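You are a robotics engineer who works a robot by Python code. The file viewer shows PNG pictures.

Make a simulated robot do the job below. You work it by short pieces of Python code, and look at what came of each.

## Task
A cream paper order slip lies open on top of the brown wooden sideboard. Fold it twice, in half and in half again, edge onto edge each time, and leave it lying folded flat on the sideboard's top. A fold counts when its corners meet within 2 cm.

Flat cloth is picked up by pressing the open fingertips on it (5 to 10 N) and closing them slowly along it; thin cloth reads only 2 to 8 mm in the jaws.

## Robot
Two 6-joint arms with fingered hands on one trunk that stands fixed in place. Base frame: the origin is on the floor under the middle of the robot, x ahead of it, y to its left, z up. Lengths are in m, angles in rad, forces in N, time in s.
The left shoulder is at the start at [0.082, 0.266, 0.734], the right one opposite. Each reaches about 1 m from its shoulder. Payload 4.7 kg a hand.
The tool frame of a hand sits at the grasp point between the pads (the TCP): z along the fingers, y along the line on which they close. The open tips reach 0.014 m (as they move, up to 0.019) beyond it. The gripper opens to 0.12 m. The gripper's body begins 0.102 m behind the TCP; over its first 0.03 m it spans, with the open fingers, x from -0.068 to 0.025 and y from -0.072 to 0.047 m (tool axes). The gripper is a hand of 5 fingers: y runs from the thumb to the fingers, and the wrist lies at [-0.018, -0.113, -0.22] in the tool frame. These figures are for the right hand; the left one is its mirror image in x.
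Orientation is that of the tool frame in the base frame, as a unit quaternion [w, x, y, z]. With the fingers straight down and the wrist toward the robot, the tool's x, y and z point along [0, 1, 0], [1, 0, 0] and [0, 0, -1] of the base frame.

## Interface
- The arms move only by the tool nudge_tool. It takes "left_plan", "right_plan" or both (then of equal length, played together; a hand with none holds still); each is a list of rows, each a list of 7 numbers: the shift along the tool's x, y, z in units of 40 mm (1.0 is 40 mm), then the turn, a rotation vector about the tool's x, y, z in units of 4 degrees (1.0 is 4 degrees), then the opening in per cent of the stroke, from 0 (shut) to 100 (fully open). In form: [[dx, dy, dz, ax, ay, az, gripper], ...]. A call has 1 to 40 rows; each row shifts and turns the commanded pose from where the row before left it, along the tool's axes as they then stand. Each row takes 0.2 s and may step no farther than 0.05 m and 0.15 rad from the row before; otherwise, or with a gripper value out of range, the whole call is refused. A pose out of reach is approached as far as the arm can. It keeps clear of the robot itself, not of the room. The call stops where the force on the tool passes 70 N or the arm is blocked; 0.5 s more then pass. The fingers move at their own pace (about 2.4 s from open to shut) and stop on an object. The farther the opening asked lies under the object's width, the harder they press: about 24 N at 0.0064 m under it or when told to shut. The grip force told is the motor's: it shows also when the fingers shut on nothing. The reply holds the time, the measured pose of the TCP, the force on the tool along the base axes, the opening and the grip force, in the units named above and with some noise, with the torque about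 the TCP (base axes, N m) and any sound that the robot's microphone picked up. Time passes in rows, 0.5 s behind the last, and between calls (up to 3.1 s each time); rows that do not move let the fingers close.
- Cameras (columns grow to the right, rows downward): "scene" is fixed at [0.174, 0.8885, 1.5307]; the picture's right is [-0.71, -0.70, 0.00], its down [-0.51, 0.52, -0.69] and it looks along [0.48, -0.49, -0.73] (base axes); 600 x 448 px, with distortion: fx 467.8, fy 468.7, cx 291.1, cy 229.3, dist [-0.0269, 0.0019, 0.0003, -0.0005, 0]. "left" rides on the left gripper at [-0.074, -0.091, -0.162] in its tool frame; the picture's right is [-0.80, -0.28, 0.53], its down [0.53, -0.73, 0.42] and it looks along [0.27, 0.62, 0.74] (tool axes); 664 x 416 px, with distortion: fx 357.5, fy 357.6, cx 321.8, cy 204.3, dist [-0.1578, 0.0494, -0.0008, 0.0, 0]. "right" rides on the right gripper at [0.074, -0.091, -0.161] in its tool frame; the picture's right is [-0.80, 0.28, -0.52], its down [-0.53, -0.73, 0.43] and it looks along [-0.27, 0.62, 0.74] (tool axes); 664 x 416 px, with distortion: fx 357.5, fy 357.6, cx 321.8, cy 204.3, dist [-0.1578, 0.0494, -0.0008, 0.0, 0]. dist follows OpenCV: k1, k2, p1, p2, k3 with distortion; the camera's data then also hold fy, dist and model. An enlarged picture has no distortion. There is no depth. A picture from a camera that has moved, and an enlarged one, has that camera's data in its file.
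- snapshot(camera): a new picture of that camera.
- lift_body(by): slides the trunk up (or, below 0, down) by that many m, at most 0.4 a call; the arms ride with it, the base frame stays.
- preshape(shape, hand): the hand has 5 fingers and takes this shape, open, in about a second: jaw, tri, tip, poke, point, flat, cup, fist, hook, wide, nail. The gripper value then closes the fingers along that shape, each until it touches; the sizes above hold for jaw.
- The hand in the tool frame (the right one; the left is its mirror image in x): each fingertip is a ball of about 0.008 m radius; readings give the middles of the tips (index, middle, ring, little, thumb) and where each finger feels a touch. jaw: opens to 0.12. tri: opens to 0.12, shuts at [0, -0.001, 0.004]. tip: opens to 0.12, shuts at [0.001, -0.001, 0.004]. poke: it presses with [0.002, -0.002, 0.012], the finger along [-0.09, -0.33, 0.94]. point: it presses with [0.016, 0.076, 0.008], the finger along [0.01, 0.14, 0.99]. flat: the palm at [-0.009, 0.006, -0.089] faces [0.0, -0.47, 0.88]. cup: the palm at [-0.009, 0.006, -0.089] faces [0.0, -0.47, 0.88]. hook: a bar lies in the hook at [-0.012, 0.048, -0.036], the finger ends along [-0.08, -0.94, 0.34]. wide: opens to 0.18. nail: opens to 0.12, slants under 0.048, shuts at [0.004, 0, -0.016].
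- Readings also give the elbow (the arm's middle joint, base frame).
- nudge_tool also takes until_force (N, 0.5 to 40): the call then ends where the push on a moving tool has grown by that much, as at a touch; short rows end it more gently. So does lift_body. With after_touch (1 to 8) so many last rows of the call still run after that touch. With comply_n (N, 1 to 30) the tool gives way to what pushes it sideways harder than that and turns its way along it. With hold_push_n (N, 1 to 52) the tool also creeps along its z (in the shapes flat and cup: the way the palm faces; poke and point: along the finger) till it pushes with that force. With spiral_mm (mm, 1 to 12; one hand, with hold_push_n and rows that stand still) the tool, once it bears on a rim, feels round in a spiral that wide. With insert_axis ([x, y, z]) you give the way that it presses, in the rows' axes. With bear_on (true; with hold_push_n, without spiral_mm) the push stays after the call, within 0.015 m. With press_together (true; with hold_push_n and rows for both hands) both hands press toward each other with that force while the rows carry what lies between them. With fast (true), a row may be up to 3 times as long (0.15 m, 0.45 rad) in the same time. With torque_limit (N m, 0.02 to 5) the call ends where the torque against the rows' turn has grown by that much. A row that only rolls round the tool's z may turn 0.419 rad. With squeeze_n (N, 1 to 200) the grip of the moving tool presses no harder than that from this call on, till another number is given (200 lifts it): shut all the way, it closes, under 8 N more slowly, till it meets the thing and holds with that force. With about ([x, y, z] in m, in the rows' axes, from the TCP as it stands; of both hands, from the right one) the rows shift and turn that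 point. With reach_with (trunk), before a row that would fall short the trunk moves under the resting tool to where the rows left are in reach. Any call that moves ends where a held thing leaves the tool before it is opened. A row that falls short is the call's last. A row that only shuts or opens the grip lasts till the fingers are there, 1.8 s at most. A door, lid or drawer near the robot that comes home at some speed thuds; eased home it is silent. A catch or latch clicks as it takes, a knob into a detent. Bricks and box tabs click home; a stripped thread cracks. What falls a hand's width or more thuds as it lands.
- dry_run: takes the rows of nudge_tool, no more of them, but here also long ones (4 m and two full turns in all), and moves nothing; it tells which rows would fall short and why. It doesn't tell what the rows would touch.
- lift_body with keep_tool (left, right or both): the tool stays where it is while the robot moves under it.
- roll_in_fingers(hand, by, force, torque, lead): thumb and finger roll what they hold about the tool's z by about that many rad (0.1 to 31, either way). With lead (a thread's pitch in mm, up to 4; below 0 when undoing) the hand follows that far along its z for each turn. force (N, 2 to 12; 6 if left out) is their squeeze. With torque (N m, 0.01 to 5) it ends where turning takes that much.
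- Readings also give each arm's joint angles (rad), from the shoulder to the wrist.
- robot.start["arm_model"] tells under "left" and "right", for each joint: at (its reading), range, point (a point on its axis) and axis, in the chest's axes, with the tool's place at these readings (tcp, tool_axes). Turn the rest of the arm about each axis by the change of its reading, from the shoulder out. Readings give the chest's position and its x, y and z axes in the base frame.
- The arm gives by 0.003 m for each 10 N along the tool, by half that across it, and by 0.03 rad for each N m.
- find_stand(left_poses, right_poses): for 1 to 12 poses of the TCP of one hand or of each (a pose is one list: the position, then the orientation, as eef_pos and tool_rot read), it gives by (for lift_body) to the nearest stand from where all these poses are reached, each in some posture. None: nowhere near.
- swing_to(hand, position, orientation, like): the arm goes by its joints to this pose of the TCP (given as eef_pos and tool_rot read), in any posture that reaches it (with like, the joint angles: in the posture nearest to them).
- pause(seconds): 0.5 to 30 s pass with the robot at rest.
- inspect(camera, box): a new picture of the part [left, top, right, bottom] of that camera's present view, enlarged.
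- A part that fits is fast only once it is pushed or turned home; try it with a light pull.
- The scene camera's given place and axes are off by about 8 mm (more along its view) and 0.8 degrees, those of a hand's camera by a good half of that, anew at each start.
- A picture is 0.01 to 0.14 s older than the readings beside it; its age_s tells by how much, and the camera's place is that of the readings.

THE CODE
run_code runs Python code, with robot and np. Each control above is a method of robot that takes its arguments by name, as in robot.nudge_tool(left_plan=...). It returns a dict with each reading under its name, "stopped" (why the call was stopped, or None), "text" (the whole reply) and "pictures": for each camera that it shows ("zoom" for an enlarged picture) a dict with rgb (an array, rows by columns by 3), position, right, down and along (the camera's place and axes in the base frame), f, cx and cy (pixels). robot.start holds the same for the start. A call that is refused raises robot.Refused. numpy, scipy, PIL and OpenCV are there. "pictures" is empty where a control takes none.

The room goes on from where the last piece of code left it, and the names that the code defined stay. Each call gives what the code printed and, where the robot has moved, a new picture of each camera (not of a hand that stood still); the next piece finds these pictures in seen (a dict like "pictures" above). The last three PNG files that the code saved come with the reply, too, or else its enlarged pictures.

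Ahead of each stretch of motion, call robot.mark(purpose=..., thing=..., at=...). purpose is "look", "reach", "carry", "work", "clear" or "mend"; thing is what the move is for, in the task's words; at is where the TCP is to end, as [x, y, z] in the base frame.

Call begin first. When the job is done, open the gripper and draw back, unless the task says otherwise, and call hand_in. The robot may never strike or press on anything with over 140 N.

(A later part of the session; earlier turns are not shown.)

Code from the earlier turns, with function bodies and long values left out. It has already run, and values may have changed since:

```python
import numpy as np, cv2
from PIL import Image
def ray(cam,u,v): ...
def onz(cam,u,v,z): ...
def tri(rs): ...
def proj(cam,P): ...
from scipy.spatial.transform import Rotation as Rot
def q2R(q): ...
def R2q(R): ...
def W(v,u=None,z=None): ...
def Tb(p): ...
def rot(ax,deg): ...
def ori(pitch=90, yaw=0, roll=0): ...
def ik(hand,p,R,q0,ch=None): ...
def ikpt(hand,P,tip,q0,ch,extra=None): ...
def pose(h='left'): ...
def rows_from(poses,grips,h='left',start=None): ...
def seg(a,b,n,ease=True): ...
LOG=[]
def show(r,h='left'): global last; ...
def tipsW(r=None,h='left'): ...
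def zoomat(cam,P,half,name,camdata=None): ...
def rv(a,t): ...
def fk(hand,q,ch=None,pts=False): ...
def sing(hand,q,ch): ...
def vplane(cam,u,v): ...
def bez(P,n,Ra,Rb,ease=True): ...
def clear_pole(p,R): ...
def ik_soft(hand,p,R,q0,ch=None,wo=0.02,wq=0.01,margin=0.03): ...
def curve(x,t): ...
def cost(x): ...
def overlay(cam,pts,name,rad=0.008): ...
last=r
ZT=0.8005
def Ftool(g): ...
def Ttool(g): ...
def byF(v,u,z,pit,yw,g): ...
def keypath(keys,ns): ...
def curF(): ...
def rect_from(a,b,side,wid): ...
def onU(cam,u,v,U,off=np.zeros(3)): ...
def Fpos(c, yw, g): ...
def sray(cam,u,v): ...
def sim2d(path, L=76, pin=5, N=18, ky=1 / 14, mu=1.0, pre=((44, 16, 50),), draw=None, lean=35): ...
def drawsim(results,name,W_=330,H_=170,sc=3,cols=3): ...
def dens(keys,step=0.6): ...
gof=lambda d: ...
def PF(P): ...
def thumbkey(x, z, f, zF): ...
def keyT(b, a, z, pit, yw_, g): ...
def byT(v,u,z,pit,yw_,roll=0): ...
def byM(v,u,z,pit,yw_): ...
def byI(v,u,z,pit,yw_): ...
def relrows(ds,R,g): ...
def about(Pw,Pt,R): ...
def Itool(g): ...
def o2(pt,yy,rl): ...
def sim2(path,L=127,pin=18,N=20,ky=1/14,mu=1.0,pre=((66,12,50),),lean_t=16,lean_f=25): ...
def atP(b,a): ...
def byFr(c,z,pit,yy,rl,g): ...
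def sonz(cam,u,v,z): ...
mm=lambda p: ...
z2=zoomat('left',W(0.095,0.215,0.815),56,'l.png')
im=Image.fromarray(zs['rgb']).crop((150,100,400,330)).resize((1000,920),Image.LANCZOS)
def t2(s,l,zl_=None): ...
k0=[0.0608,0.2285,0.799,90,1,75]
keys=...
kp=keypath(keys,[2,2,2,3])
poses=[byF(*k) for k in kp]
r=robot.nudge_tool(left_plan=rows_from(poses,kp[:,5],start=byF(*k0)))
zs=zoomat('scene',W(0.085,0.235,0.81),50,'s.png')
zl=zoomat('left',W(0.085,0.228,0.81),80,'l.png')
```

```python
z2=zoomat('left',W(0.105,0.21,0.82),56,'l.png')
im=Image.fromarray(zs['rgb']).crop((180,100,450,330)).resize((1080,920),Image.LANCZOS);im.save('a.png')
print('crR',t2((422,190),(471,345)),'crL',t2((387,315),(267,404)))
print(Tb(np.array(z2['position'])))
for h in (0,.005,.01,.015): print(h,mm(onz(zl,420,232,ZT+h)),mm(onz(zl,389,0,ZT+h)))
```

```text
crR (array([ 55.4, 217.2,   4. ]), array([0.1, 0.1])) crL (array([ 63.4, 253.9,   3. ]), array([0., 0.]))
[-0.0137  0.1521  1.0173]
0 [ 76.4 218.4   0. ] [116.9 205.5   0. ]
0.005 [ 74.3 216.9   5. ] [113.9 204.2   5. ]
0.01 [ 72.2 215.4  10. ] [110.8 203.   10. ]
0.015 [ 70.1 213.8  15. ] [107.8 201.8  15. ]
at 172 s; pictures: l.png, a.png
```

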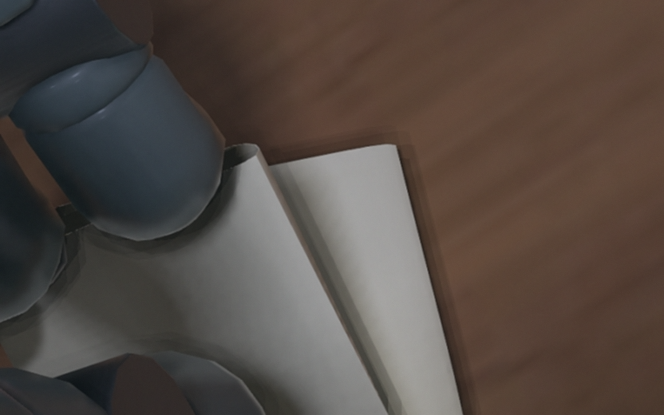

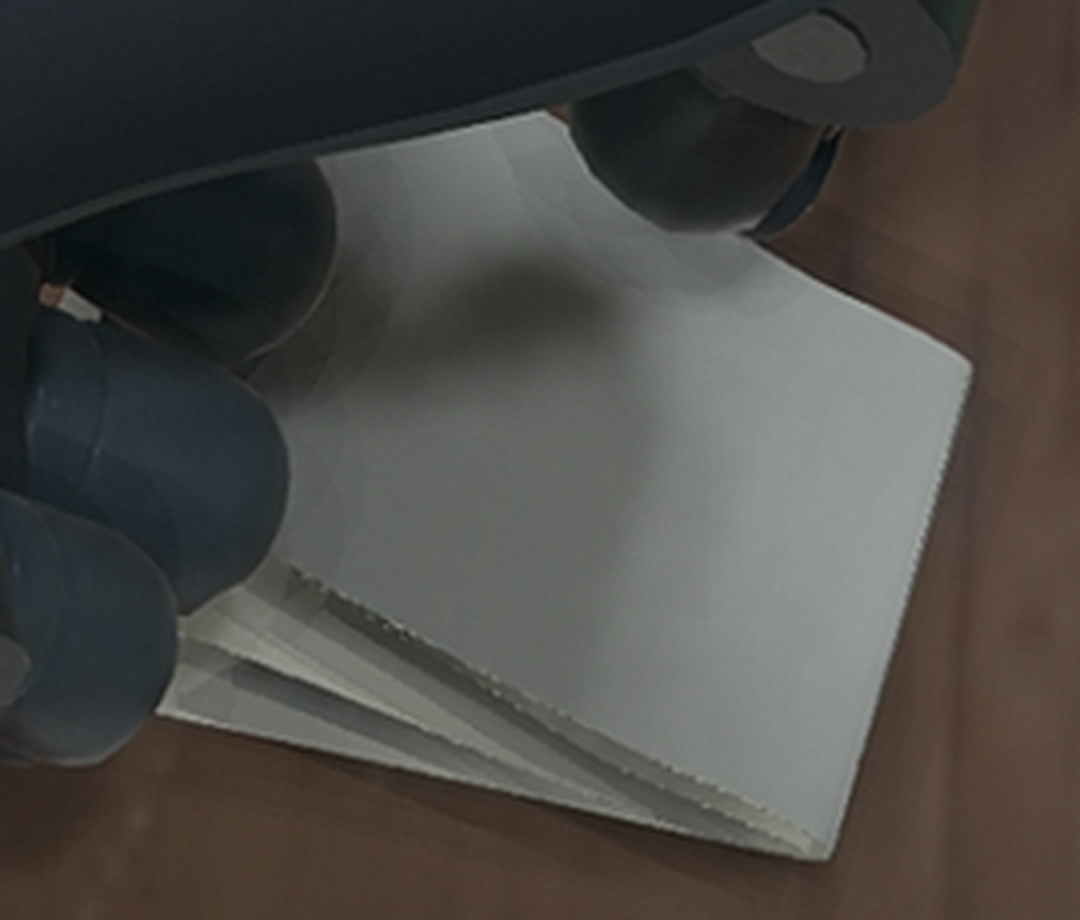

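```python
crR=np.array([55.4,217.2,3.0]);crL=np.array([63.4,253.9,2.])
for h in (.025,.03,.035,.04,.045,.05):
    q=mm(onz(z2,258,147,ZT+h));print(h,q,np.round(np.linalg.norm(q-crR),1), 'lateral',np.round((q-crR)[:2]@((crL-crR)[:2]/np.linalg.norm((crL-crR)[:2])),1))
print('botR',mm(onz(z2,396,145,ZT+.002)))
print(np.round(np.array([Tb(x) for x in tipsW()])*1000,1))
for tp in tipsW()[[0,1,4]]: print(np.round(proj(z2,tp),1),np.round(proj(zl,tp),1))
r=robot.snapshot(camera='left');Image.fromarray(r['pictures']['left']['rgb']).crop((270,220,420,380)).resize((900,960),Image.LANCZOS).save('b.png')
z3=zoomat('left',W(0.072,0.217,0.81),56,'l.png')
```

```text
0.025 [113.7 213.5  25. ] 62.4 lateral 8.8
0.03 [110.3 211.9  30. ] 61.4 lateral 6.5
0.035 [107.  210.3  35. ] 61.1 lateral 4.2
0.04 [103.7 208.7  40. ] 61.4 lateral 2.0
0.045 [100.4 207.1  45. ] 62.4 lateral -0.3
0.05 [ 97.1 205.5  50. ] 63.9 lateral -2.6
botR [118.  204.4   2. ]
[[ 99.8 212.5 854.7]
 [101.  233.  855. ]
 [102.3 252.8 859.5]
 [105.7 270.2 873.9]
 [ 71.3 221.3 855.1]]
[171.2 147.9] [236.3  -9.8]
[  6.3 245.6] [126.2  55.4]
[191.6 442.1] [249.9 186.6]
at 172 s; pictures: b.png, l.png
```

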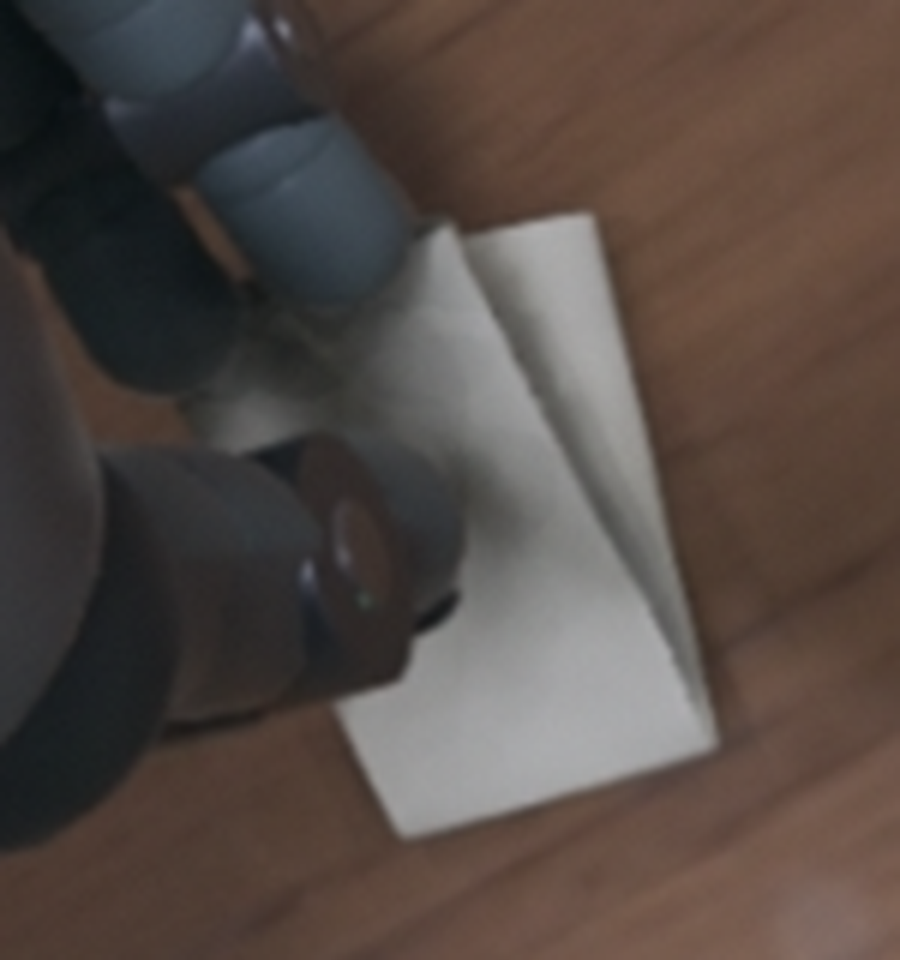

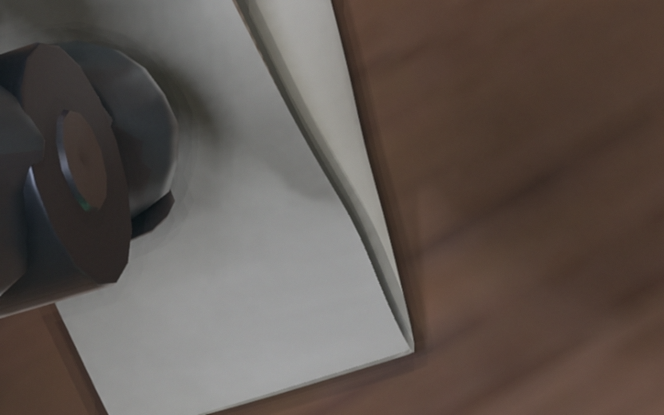

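```python
def onedge(spx,cam,l1,l2):
    o,d=sray(zs,*spx);o1,d1=ray(cam,*l1);_,d2=ray(cam,*l2);n=np.cross(d1,d2)
    return mm(o+d*((o1-o)@n)/(d@n))
hd=np.array([62.6,-12.8]);hd/=np.linalg.norm(hd);lf=np.array([-hd[1],hd[0]])
def pk(q): return np.round([(q[:2]-crR[:2])@hd,(q[:2]-crR[:2])@lf,q[2]],1)
for s_ in [(316,128),(322,131)]:
    print('R edge',pk(onedge(s_,zl,(298,0),(415,222))))
for s_ in [(368,159),(385,171)]:
    print('R edge',pk(onedge(s_,zl,(298,0),(415,222))),pk(onedge(s_,zl,(420,232),(471,345))))
for s_ in [(252,242),(280,258)]:
    print('L edge',pk(onedge(s_,zl,(118,112),(221,313))))
for s_ in [(320,279),(350,294)]:
    print('L edge',pk(onedge(s_,zl,(221,313),(267,404))))
print('crL',pk(crL))
for h in (.035,.04,.045,.05): print(pk(mm(onz(z2,258,147,ZT+h))))
```

```text
R edge [29.6 -0.3 28.1]
R edge [27.9 -0.3 26.9]
R edge [15.4 -0.4 15.5] [15.4 -0.4 15.5]
R edge [10.7 -0.3 10.6] [10.6 -0.1 11.1]
L edge [36.2 38.1 32.4]
L edge [28.9 38.2 26.1]
L edge [18.4 37.9 17.6]
L edge [10.5 37.6 11.4]
crL [ 0.5 37.6  2. ]
[51.9  3.6 35. ]
[49.   1.3 40. ]
[46.1 -0.9 45. ]
[43.2 -3.1 50. ]
at 172 s; pictures: none, as the robot has not moved
```

```python
def Itool(g): return np.array([-0.007,0.008+0.0006*g,0.005])
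def Thtool(g): return np.array([0.0,-0.0095-0.0006*g,0.0038])
def pkW(s,l,h):
    q=crR[:2]+s*hd+l*lf;return W(q[0]/1000,q[1]/1000,ZT+h/1000)
def byIx(s,l,h,pit,yy,rl,g):
    R=o2(pit,yy,rl);return (pkW(s,l,h)-R@Itool(g),R)
pyaw=np.degrees(np.arctan2(hd[1],hd[0]));print(pyaw)
ks=[(41,4,53.5,91,1.5,1.5,2),(38,3.7,50,94,6,3,2)]
for th in [42,37,31,25,19,13,8,4,1.2]:
    t=np.radians(th);s=52.3+8*t
    ks.append((s*np.cos(t)-8*np.sin(t),3.5,2+s*np.sin(t)+8*np.cos(t),96,pyaw+19.5,4,2))
poses=[byIx(*k) for k in ks]
robot.mark(purpose='work',thing='order slip (hold the folded half down at its far end)',at=[float(x) for x in poses[-1][0]])
r=robot.nudge_tool(left_plan=rows_from(poses,[k[-1] for k in ks]))
show(r);print([pk(mm(x)).tolist() for x in tipsW()])
zs=zoomat('scene',W(0.085,0.235,0.81),50,'s.png');zl=zoomat('left',W(0.085,0.222,0.805),90,'l.png')
```

```text
-11.556137500419306
t 174.5 stop None | tcp [0.0981 0.2126 0.8173] z [-0.11    0.0585 -0.9922] y [ 0.9846  0.1429 -0.1008]
  F [-0.4214 -0.287  -0.4   ] M [ 0.0141  0.0001 -0.02  ] gap 0.0016 grip 0.1 q [0.077, 1.047, 0.0, 1.735, 0.557, -1.511, 1.037]
  tips [[-0.0075, 0.0083, 0.0052], [0.0124, 0.01, 0.0038], [0.0331, 0.0108, 0.0], [0.0505, 0.0124, -0.0137], [-0.0001, -0.0111, 0.0036]]
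  > left joints allow a turn about the tool's z of: [2.443, -0.698]
[[52.4, -0.0, 10.3], [47.5, 19.2, 12.9], [41.9, 38.9, 18.1], [39.3, 55.3, 32.8], [32.0, 0.3, 14.3]]
at 174 s; pictures: scene, left, s.png, l.png
```

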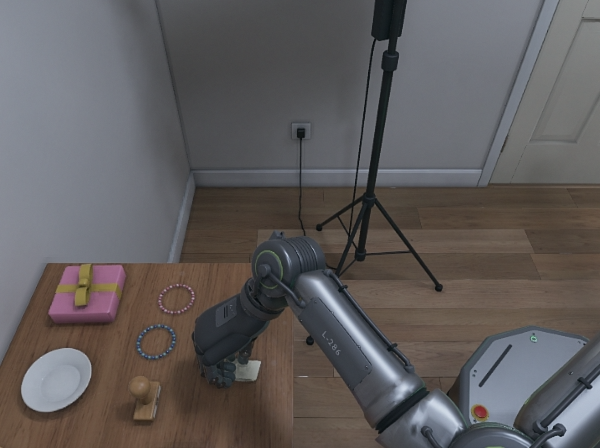

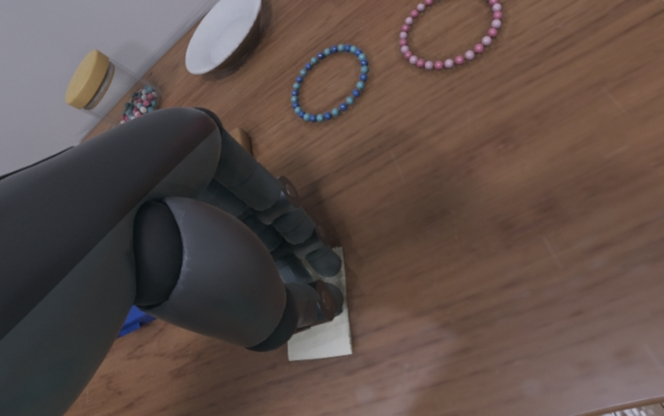

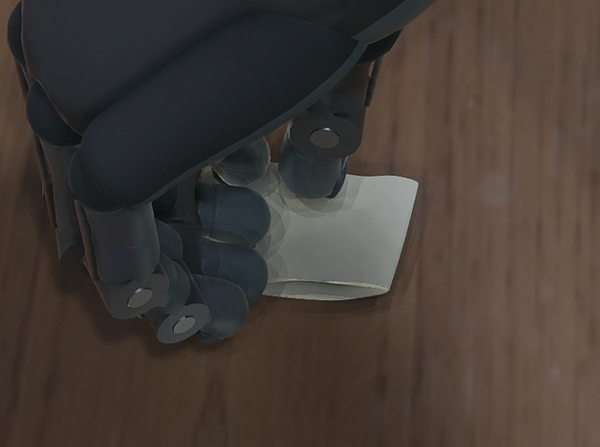

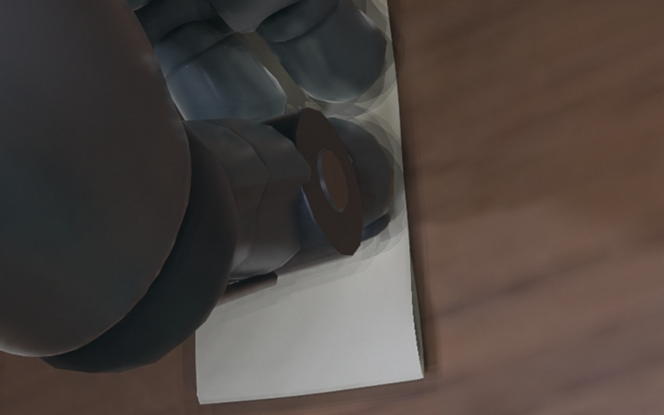

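```python
a,e=t2((418,181),(424,378));b,e2=t2((389,291),(199,404));print('crR',a,pk(a),e,'crL',b,pk(b),e2)
for h in (0.001,0.003,0.006):
    print(h,[pk(mm(onz(zl,u,v,ZT+h))).tolist() for u,v in [(424,378),(411,250),(402,140),(388,0)]])
z2=zoomat('left',W(0.108,0.205,0.803),56,'l.png')
for tp in tipsW()[[0,1,4]]: print(np.round(proj(z2,tp),1),np.round(proj(zl,tp),1))
r=robot.snapshot(camera='left')
print(Tb(np.array(z2['position'])))
im=Image.fromarray(zs['rgb']).crop((220,140,450,330)).resize((1150,950),Image.LANCZOS);im.save('a.png')
```

```text
crR [ 56.2 214.1   3.4] [ 1.4 -2.9  3.4] [0.6 0.6] crL [ 62.  250.9  11. ] [-0.3 34.3 11. ] [0.6 0.6]
0.001 [[0.8, -1.7, 1.0], [19.5, -1.2, 1.0], [36.9, -1.3, 1.0], [60.9, -0.8, 1.0]]
0.003 [[0.8, -2.7, 3.0], [19.4, -2.4, 3.0], [36.5, -2.4, 3.0], [60.3, -2.0, 3.0]]
0.006 [[0.8, -4.4, 6.0], [19.0, -4.0, 6.0], [35.8, -4.0, 6.0], [59.2, -3.6, 6.0]]
[284.7 211. ] [359.5  39.2]
[111.9 289. ] [256.3  85.8]
[273.9 418.1] [353.  162.9]
[0.0348 0.1182 0.9825]
at 174 s; pictures: l.png, a.png
```

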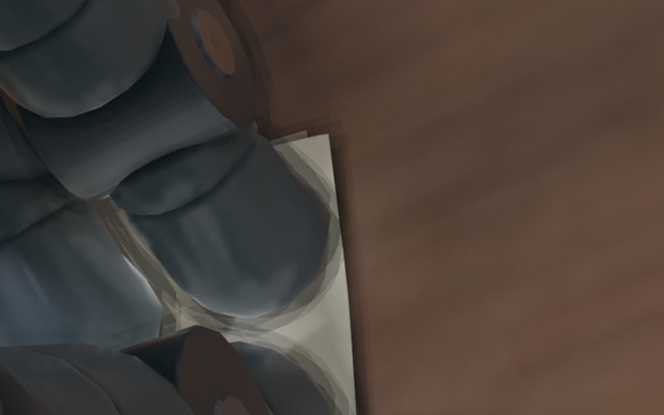

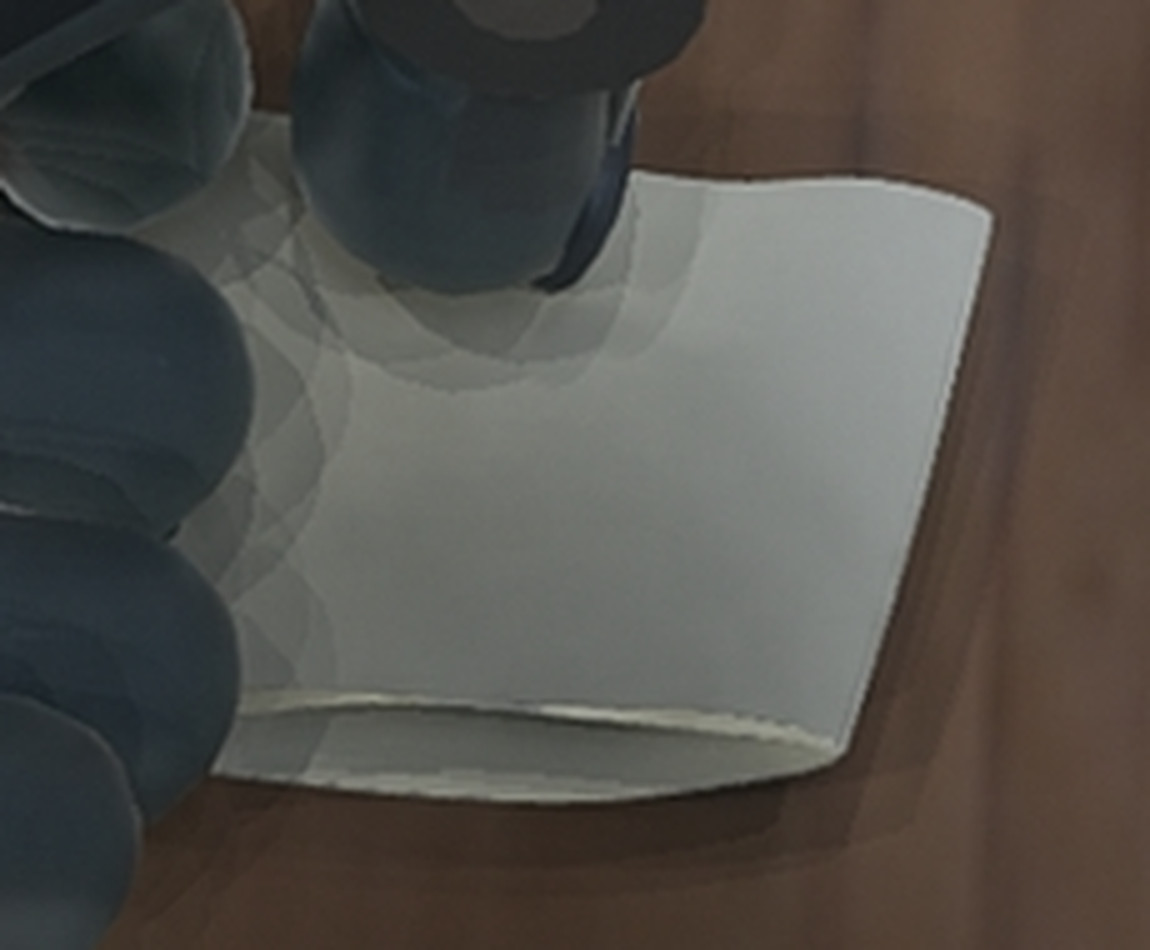

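```python
p,R=pose();print('plan',Tb(poses[-1][0]),'meas',Tb(p), np.degrees(Rot.from_matrix(poses[-1][1].T@R).as_rotvec()))
am=robot.start['arm_model']['left']
try:
    print([ (j['range']) for j in am['joints']])
except Exception as e: print(am)
print(last['text'])
```

```text
plan [0.0979 0.2155 0.818 ] meas [0.0981 0.2126 0.8173] [-0.208   0.213   0.0913]
{'at': [0.59167, 2.27504, 0.0, 1.74987, 2.1937, -1.38806, 0.30823], 'range': [[-1.15192, 2.96706], [-0.40143, 2.56563], [0.0, 0.0], [0.03491, 2.51327], [-2.86234, 2.86234], [-2.00713, 2.00713], [-3.00197, 3.00197]], 'point': [[0.0676, 0.1895, 0.001], [0.0801, 0.264, 0.0049], [0.0517, 0.3639, 0.0797], [0.0124, 0.5918, 0.2718], [0.0993, 0.5842, 0.3376], [0.2887, 0.5171, 0.4313], [0.3221, 0.5173, 0.3876]], 'axis': [[0.001, -0.9546, -0.2978], [0.8283, -0.1661, 0.5352], [0.0, 0.0, 0.0], [0.5148, 0.6027, -0.6097], [-0.8544, 0.3025, -0.4225], [-0.2433, -0.9514, -0.189], [-0.6067, -0.0028, 0.7949]], 'slides': [False, False, False, False, False, False, False], 'tcp': [0.4034, 0.5002, 0.2116], 'tool_axes': [[0.0022, 1.0, 0.0052], [1.0, -0.0023, 0.0061], [0.0061, 0.0052, -1.0]]}
t: 174.5
left_eef_pos: [0.5131, 0.6806, 0.8173]
left_tool_rot: [-0.051, 0.321, 0.945, -0.036]
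left_ft_force: [-0.1, -0.5, -0.4]
left_ft_torque: [0.01, 0.01, -0.02]
left_finger_gap: 0.0016
left_grasp_force: 0.1
left_shape: jaw
left_fingertips: [[-0.0075, 0.0083, 0.0052], [0.0124, 0.01, 0.0038], [0.0331, 0.0108, 0.0], [0.0505, 0.0124, -0.0137], [-0.0001, -0.0111, 0.0036]]
left_joint angles: [0.077, 1.047, 0.0, 1.735, 0.557, -1.511, 1.037]
left_elbow: [0.1272, 0.6351, 1.0163]
right_eef_pos: [0.4938, -0.2838, 1.2268]
right_tool_rot: [0.012, 0.47, 0.882, 0.022]
right_ft_force: [-0.1, 0.6, 0.2]
right_ft_torque: [0.0, 0.0, -0.02]
right_finger_gap: 0.1198
right_grasp_force: 0.1
right_shape: jaw
right_fingertips: [[0.0067, 0.0684, 0.0038], [-0.0127, 0.0682, 0.0058], [-0.0327, 0.0692, 0.0001], [-0.0506, 0.0664, -0.0217], [-0.0001, -0.0694, 0.003]]
right_joint angles: [1.025, 1.04, 0.0, 2.286, 1.592, -1.897, 0.66]
right_elbow: [0.3726, -0.5802, 1.1931]
left joints allow a turn about the tool's z of: [2.443, -0.698]
trunk travel left (down, up): [-0.704, 0.236]
chest position: [0.0038, 0.0017, 1.2265]
chest axes: [[1.0, 0.0, -0.0033], [0.0, 1.0, -0.0008], [0.0033, 0.0008, 1.0]]
at 174 s; pictures: none, as the robot has not moved
```

```python
I0=tipsW()[0].copy();p,R=pose()
It0=R.T@(I0-p)
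def byI0(pit,yy,rl,g,dz=0):
    R=o2(pit,yy,rl);return (I0+np.array([0,0,dz])-R@(It0+np.array([0,0.0006*(g-2),0])),R)
ks=[(93,pyaw+19.5,4,2),(89,pyaw+19.5,4,2),(85.5,pyaw+19.5,4,2)]+[(85.5,pyaw+19.5,4,2)]*5
poses=[byI0(*k) for k in ks]
robot.mark(purpose='work',thing='order slip (run the thumb along the first crease)',at=[float(x) for x in byI0(88,pyaw+8,4,32)[0]])
r=robot.nudge_tool(left_plan=rows_from(poses,[2]*len(ks)),hold_push_n=22)
show(r);print([pk(mm(x)).tolist() for x in tipsW()])
def share():
    F=np.array(last['left_ft_force']);M=np.array(last['left_ft_torque']);p,R=pose();tp=tipsW()
    cs=[tp[i]-[0,0,0.008]-p for i in (0,1,4)]
    # horizontal force taken at the mean contact height
    Fh=F*np.array([1,1,0]);Mh=M-np.cross(np.mean(cs,0)*[0,0,1],Fh)
    A=np.array([[1,1,1],[c[1] for c in cs],[-c[0] for c in cs]])
    print('loads index, middle, thumb',np.round(np.linalg.solve(A,[F[2],Mh[0],Mh[1]]),1))
share()
zs=zoomat('scene',W(0.085,0.235,0.81),50,'s.png');zl=zoomat('left',W(0.085,0.222,0.805),90,'l.png')
```

```text
t 176.7 stop None | tcp [0.0938 0.2111 0.8133] z [ 0.0624  0.0761 -0.9951] y [0.9884 0.1334 0.0721]
  F [-6.6479  0.0756 17.1   ] M [-0.0164  0.2261 -0.01  ] gap 0.0037 grip 8.8 q [0.007, 0.991, 0.0, 1.834, 0.337, -1.456, 1.103]
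  tips [[-0.0074, 0.0067, 0.0034], [0.0134, 0.0076, 0.0042], [0.033, 0.0063, 0.0003], [0.0493, 0.0083, -0.0138], [0.0012, -0.0083, 0.0021]]
  > left_mean force: [-3.05, -3.26, 21.32]
  > left_touch: [-, -, -, -, [-0.0021, -0.0111, 0.013]]
  > right_mean force: [0.04, 0.0, 0.1]
  > left joints allow a turn about the tool's z of: [2.793, -0.873]
[[47.8, -2.8, 9.4], [41.7, 17.2, 10.1], [33.8, 34.9, 15.2], [29.6, 49.6, 30.4], [30.8, 0.3, 10.2]]
loads index, middle, thumb [ 0.4 -1.3 18. ]
at 177 s; pictures: scene, left, s.png, l.png
```

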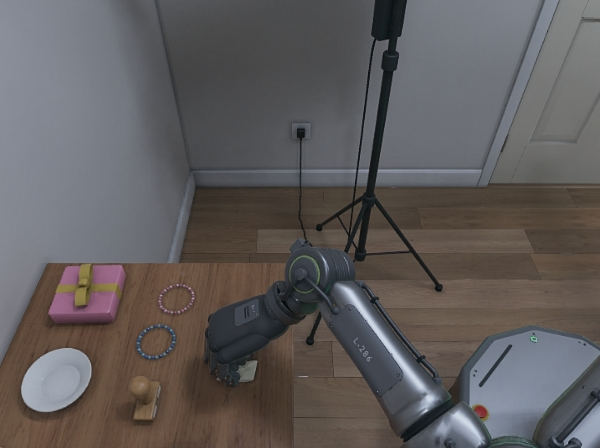

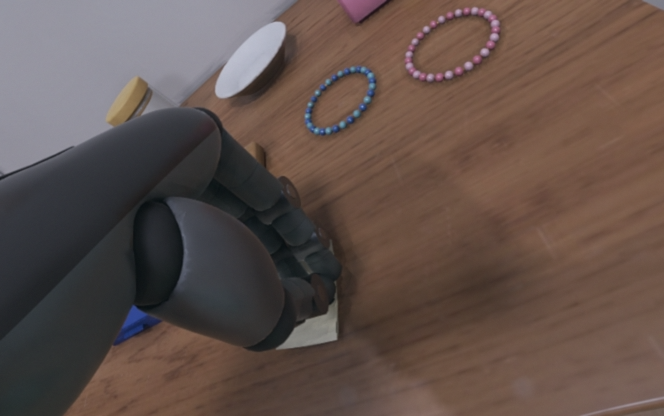

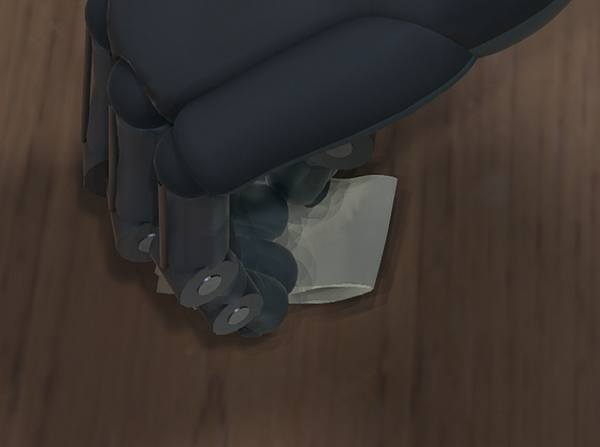

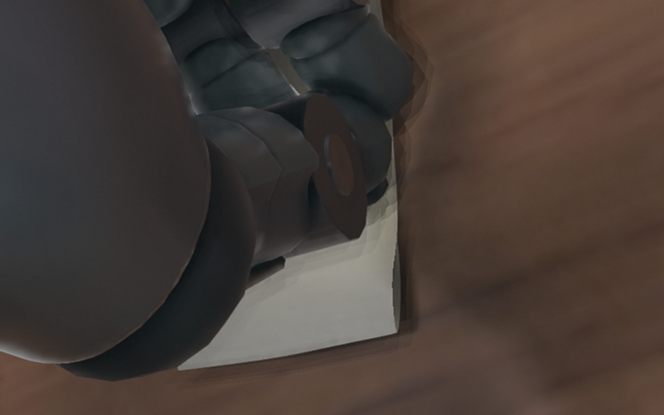

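```python
a,e=t2((397,177),(399,333));b,e2=t2((374,290),(176,369));print('crR',a,pk(a),e,'crL',b,pk(b),e2)
for h in (0.001,0.003):
    print(h,[pk(mm(onz(zl,u,v,ZT+h))).tolist() for u,v in [(399,333),(399,250),(394,135),(382,5)]])
z2=zoomat('left',W(0.108,0.205,0.803),56,'l.png')
for tp in tipsW()[[0,1,4]]: print(np.round(proj(z2,tp),1),np.round(proj(z2,tp-[0,0,0.008]),1),np.round(proj(zl,tp),1))
im=Image.fromarray(zs['rgb']).crop((130,140,430,350)).resize((1200,840),Image.LANCZOS);im.save('a.png')
```

```text
crR [ 62.2 213.5   4.3] [ 7.4 -2.3  4.3] [0.6 0.6] crL [ 66.3 250.9  11.6] [ 3.9 35.2 11.6] [0.4 0.4]
0.001 [[7.6, 0.0, 1.0], [19.8, 0.2, 1.0], [38.4, 1.3, 1.0], [62.4, 4.1, 1.0]]
0.003 [[7.1, -1.3, 3.0], [19.1, -1.3, 3.0], [37.6, -0.1, 3.0], [61.3, 2.7, 3.0]]
[302.  238.9] [348.5 265.7] [385.5  59.3]
[133.5 335.8] [182.9 359.3] [284.9 117.2]
[267.7 415.5] [317.1 438.6] [365.  164.8]
at 177 s; pictures: l.png, a.png
```

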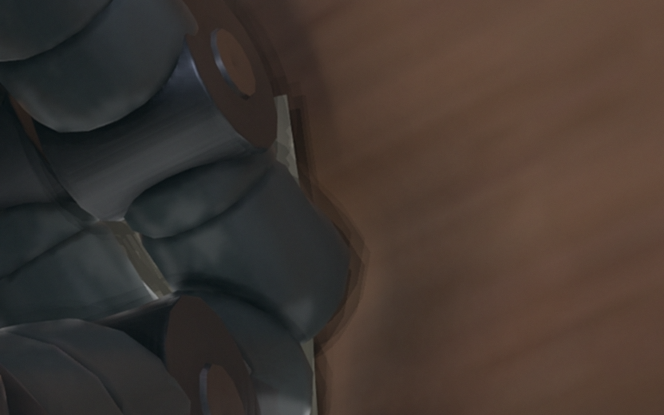

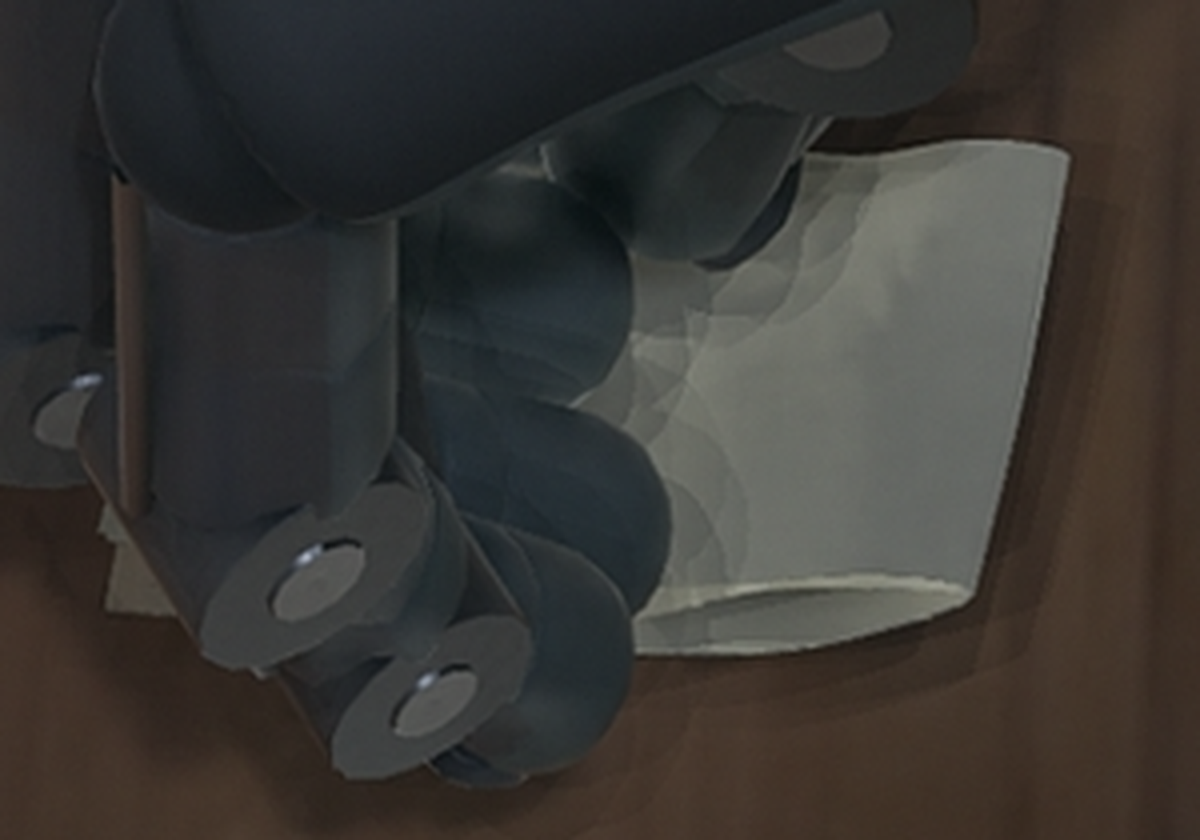

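```python
print([(i,list(r_['pictures'].keys())) for i,r_ in enumerate(LOG) if 26<=i<=44])
def crop(c,P,half,sc=6):
    u,v=proj(c,P);return Image.fromarray(c['rgb']).crop((int(u-half),int(v-half*.75),int(u+half),int(v+half*.75))).resize((400,300),Image.LANCZOS)
idx=[i for i in (28,31,32,33,34,36,37,38,39,41,42,43) if 'scene' in LOG[i]['pictures']]
for cam,half,nm in (('scene',70,'a.png'),('left',170,'b.png')):
    sheet=Image.new('RGB',(1600,900))
    for k,i in enumerate(idx[:12]):
        if cam in LOG[i]['pictures']:
            sheet.paste(crop(LOG[i]['pictures'][cam],W(0.075,0.21,0.805),half),((k%4)*400,(k//4)*300))
    sheet.save(nm)
print(idx)
```

```text
[(26, []), (27, []), (28, []), (29, []), (30, []), (31, []), (32, []), (33, []), (34, []), (35, []), (36, []), (37, []), (38, []), (39, []), (40, []), (41, []), (42, []), (43, []), (44, [])]
[]
at 177 s; pictures: a.png, b.png
```

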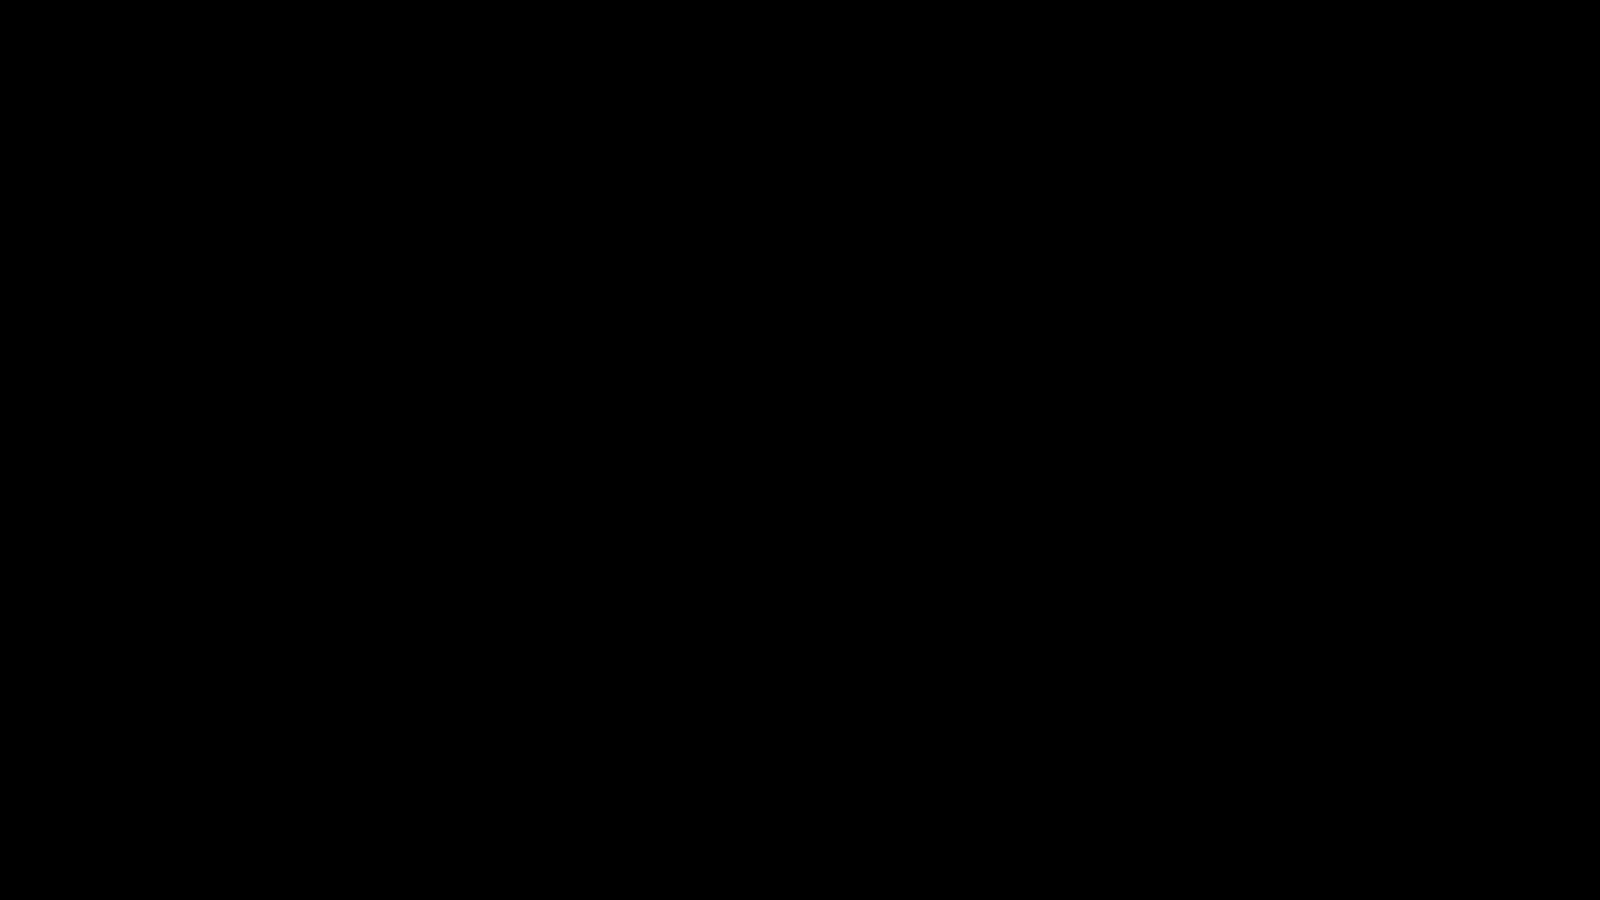

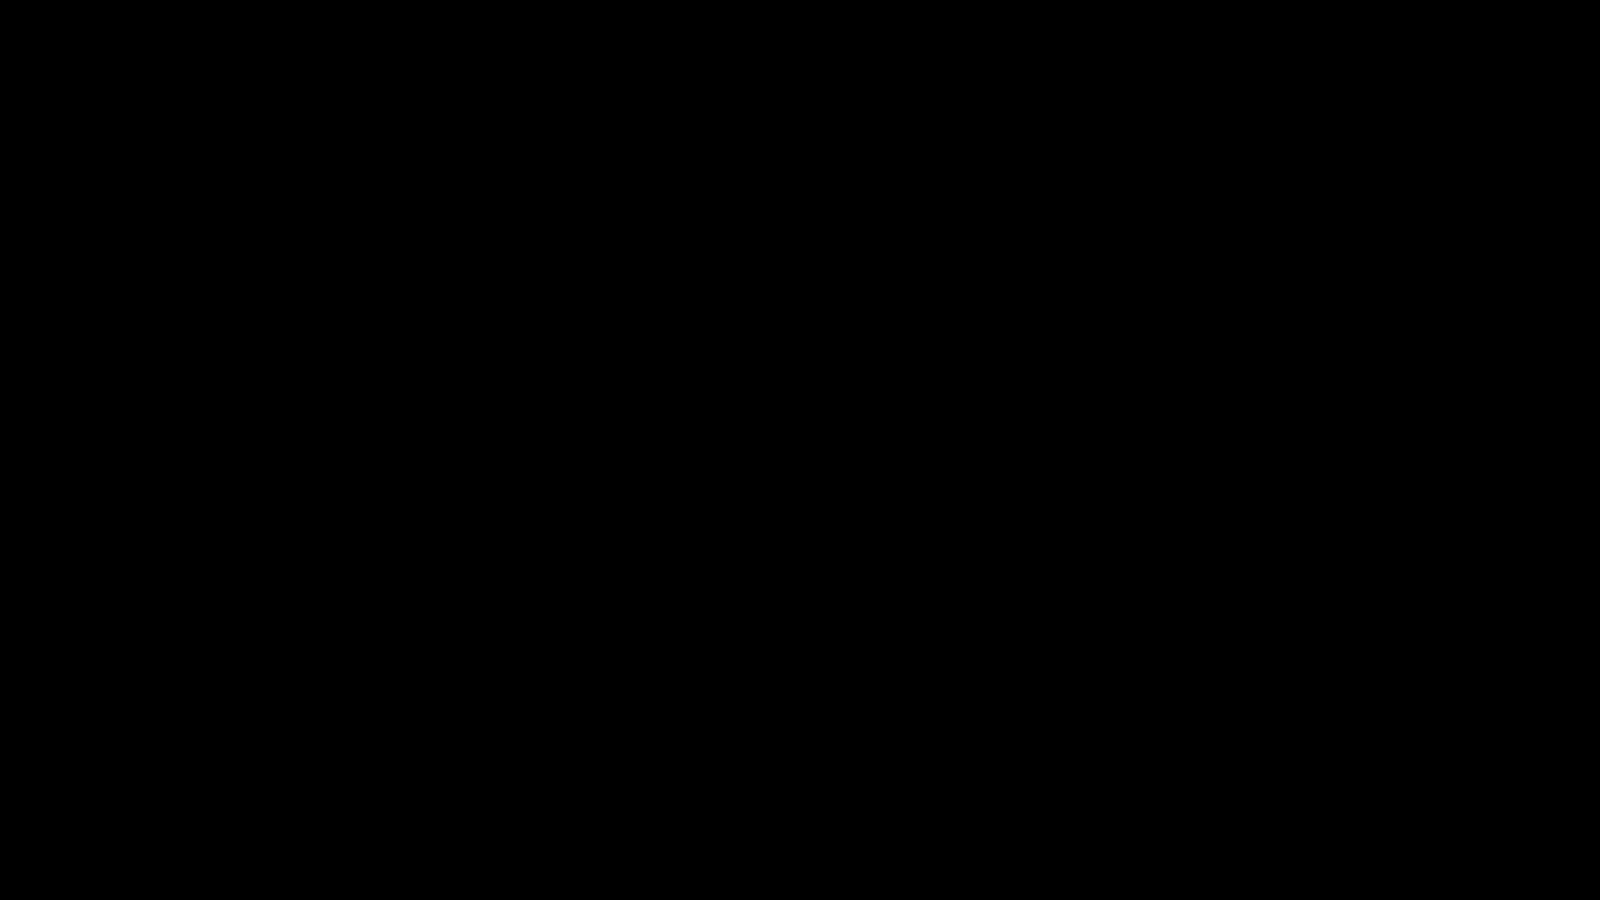

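```python
def setpk(a,b):
    global crR,hd,lf,pyaw
    crR=np.array([a[0],a[1],0.]);hd=np.array(b[:2],float)-crR[:2];hd/=np.linalg.norm(hd);lf=np.array([-hd[1],hd[0]]);pyaw=np.degrees(np.arctan2(hd[1],hd[0]))
setpk((62.5,215.2),(62.5+63*np.cos(np.radians(-7)),215.2+63*np.sin(np.radians(-7))))
def Fto(g): return np.array([0.003,0.008+0.0006*g,0.005])
def byP(s,l,h,pit,psi,rl,g):
    R=o2(pit,pyaw+psi,rl);return (pkW(s,l,h)-R@Fto(g),R)
p,R=pose();f0=pk(mm(p+R@Fto(2)));print(f0)
k0=[f0[0],f0[1],f0[2]-6,85.5,7.9-pyaw,4,2]
keys=[k0,[f0[0]-0.5,f0[1],13,85.5,7.9-pyaw,4,2],[f0[0]-9,f0[1],36,87,7.9-pyaw,3,8],[29,11,56,90,6,1,16],[33,22,56,93,-14,0,19]]
kp=keypath(keys,[2,3,2,4])
poses=[byP(*k) for k in kp]
robot.mark(purpose='reach',thing='order slip (pin it for creasing the second fold)',at=[float(x) for x in poses[-1][0]])
gs=kp[:,6].copy();gs[:3]=2;gs[3:]=np.maximum(gs[3:],8)
r=robot.nudge_tool(left_plan=rows_from(poses,gs,start=byP(*k0)))
show(r);print([pk(mm(x)).tolist() for x in tipsW()])
zs=zoomat('scene',W(0.085,0.235,0.81),50,'s.png');zl=zoomat('left',W(0.092,0.228,0.812),90,'l.png')
```

```text
[39.9  5.4  8.7]
t 179.6 stop None | tcp [0.0816 0.2405 0.8581] z [-0.0513  0.0195 -0.9985] y [ 0.9327 -0.3566 -0.0549]
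  F [-0.0056  0.5657 -0.5   ] M [-0.0351 -0.0216  0.03  ] gap 0.0235 grip 0.0 q [-0.201, 1.37, 0.0, 1.798, 0.953, -0.951, 0.726]
  tips [[-0.0075, 0.0204, 0.004], [0.0132, 0.0191, 0.0042], [0.0327, 0.0196, -0.0003], [0.0515, 0.0225, -0.014], [-0.0004, -0.022, 0.0029]]
  > left joints allow a turn about the tool's z of: [2.094, -1.222]
[[33.6, 15.3, 52.5], [37.3, 35.7, 52.4], [42.7, 54.4, 56.8], [50.8, 71.8, 70.3], [-5.8, 32.3, 55.9]]
at 180 s; pictures: scene, right, left, s.png, l.png
```

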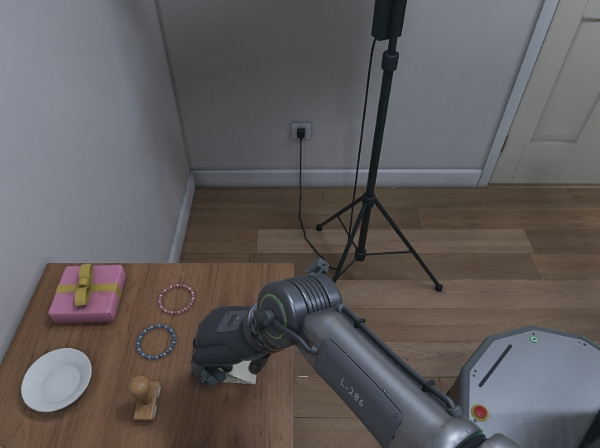

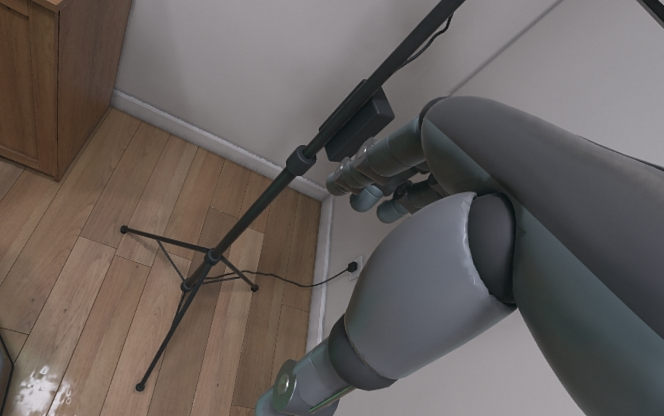

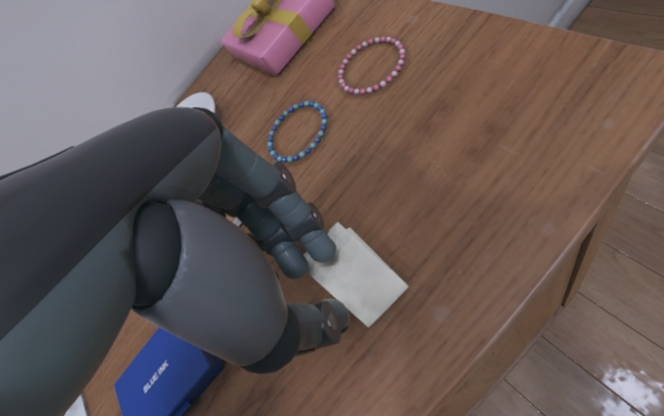

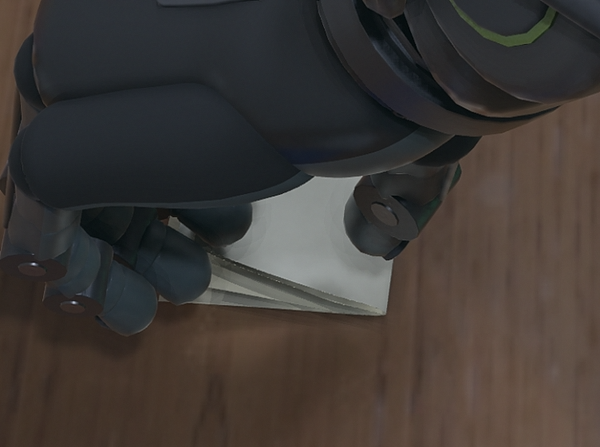

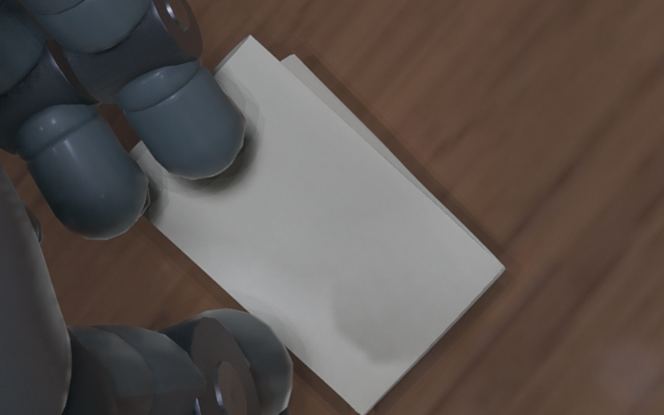

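```python
a=mm(onz(zl,505,268,ZT+.002));b=mm(onz(zl,294,54,ZT+.002));c,e=t2((386,315),(362,416))
print(a,b,c,e,np.linalg.norm(a-b))
setpk(a,b);print(pyaw)
for h in (.01,.015,.02,.025,.03,.035,.04):
    q=pk(mm(onz(zl,250,35,ZT+h)));print(q,np.round(np.linalg.norm(q-[0,0,2]),1))
for s_ in [(216,255),(260,272),(320,293),(355,303)]:
    print('L edge',pk(onedge(s_,zl,(148,220),(250,312))))
print('crL',pk(c));print([pk(mm(x)).tolist() for x in tipsW()])
im=Image.fromarray(zs['rgb']).crop((150,200,410,340)).resize((1300,700),Image.LANCZOS);im.save('a.png')
```

```text
[ 61.5 215.3   2. ] [125.4 212.    2. ] [ 63.9 252.9   0.9] [0.1 0.1] 63.9851545282185
-2.9563106575036637
[70.  3. 10.] 70.5
[66.5  2.5 15. ] 67.8
[62.9  2.  20. ] 65.5
[59.3  1.6 25. ] 63.6
[55.7  1.1 30. ] 62.4
[52.1  0.5 35. ] 61.7
[48.6  0.  40. ] 61.7
L edge [44.4 38.2 32.7]
L edge [33.3 38.2 23.8]
L edge [17.9 37.9 12.4]
L edge [ 8.7 37.5  6.6]
crL [ 0.5 37.7  0.9]
[[35.6, 12.9, 52.5], [40.8, 32.9, 52.4], [47.4, 51.2, 56.8], [56.8, 68.0, 70.3], [-2.5, 32.6, 55.9]]
at 180 s; pictures: a.png
```

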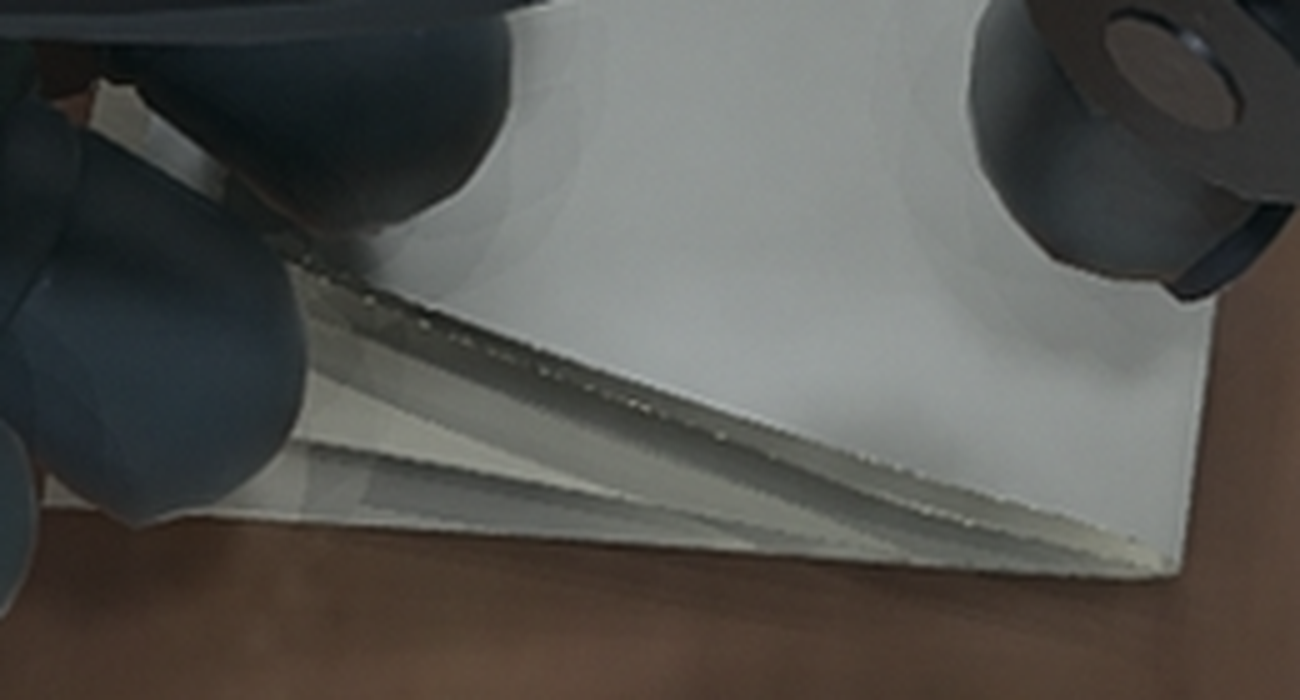

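```python
G=19;psi=-18
ks=[(37.8,22,47,97,psi,0,G)]
for th in [36,30,24,18,12,7,3]:
    t=np.radians(th);s=50.6+8*t
    ks.append((s*np.cos(t)-8*np.sin(t)-2.6,21,1.3+s*np.sin(t)+8*np.cos(t),103 if th<36 else 101,psi,0,G))
ks+=[(48,21,9,103,psi,0,G),(48,21,7,103,psi,0,G)]
poses=[byP(*k) for k in ks]
robot.mark(purpose='work',thing='order slip (pin it and crease the second fold with the thumb)',at=[float(x) for x in poses[-1][0]])
r=robot.nudge_tool(left_plan=rows_from(poses,[G]*len(ks)))
show(r);print([pk(mm(x)).tolist() for x in tipsW()]);share()
zs=zoomat('scene',W(0.085,0.235,0.81),50,'s.png');zl=zoomat('left',W(0.085,0.235,0.805),100,'l.png')
```

```text
t 182.2 stop None | tcp [0.0931 0.2382 0.8186] z [-0.2065  0.0787 -0.9753] y [ 0.9118 -0.3461 -0.221 ]
  F [0.7743 0.3612 3.4   ] M [-0.0701 -0.0573  0.02  ] gap 0.0227 grip 0.1 q [-0.014, 1.201, 0.0, 1.606, 1.007, -1.19, 0.48]
  tips [[-0.0073, 0.0194, 0.005], [0.0132, 0.0191, 0.0042], [0.0327, 0.0196, -0.0003], [0.0515, 0.0225, -0.014], [-0.0004, -0.022, 0.0029]]
  > left joints allow a turn about the tool's z of: [1.745, -1.047]
[[45.1, 12.1, 8.9], [51.2, 31.7, 9.8], [58.6, 49.8, 14.1], [70.0, 65.9, 26.8], [9.2, 30.9, 20.1]]
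loads index, middle, thumb [ 5.  -1.3 -0.2]
at 182 s; pictures: scene, left, s.png, l.png
```

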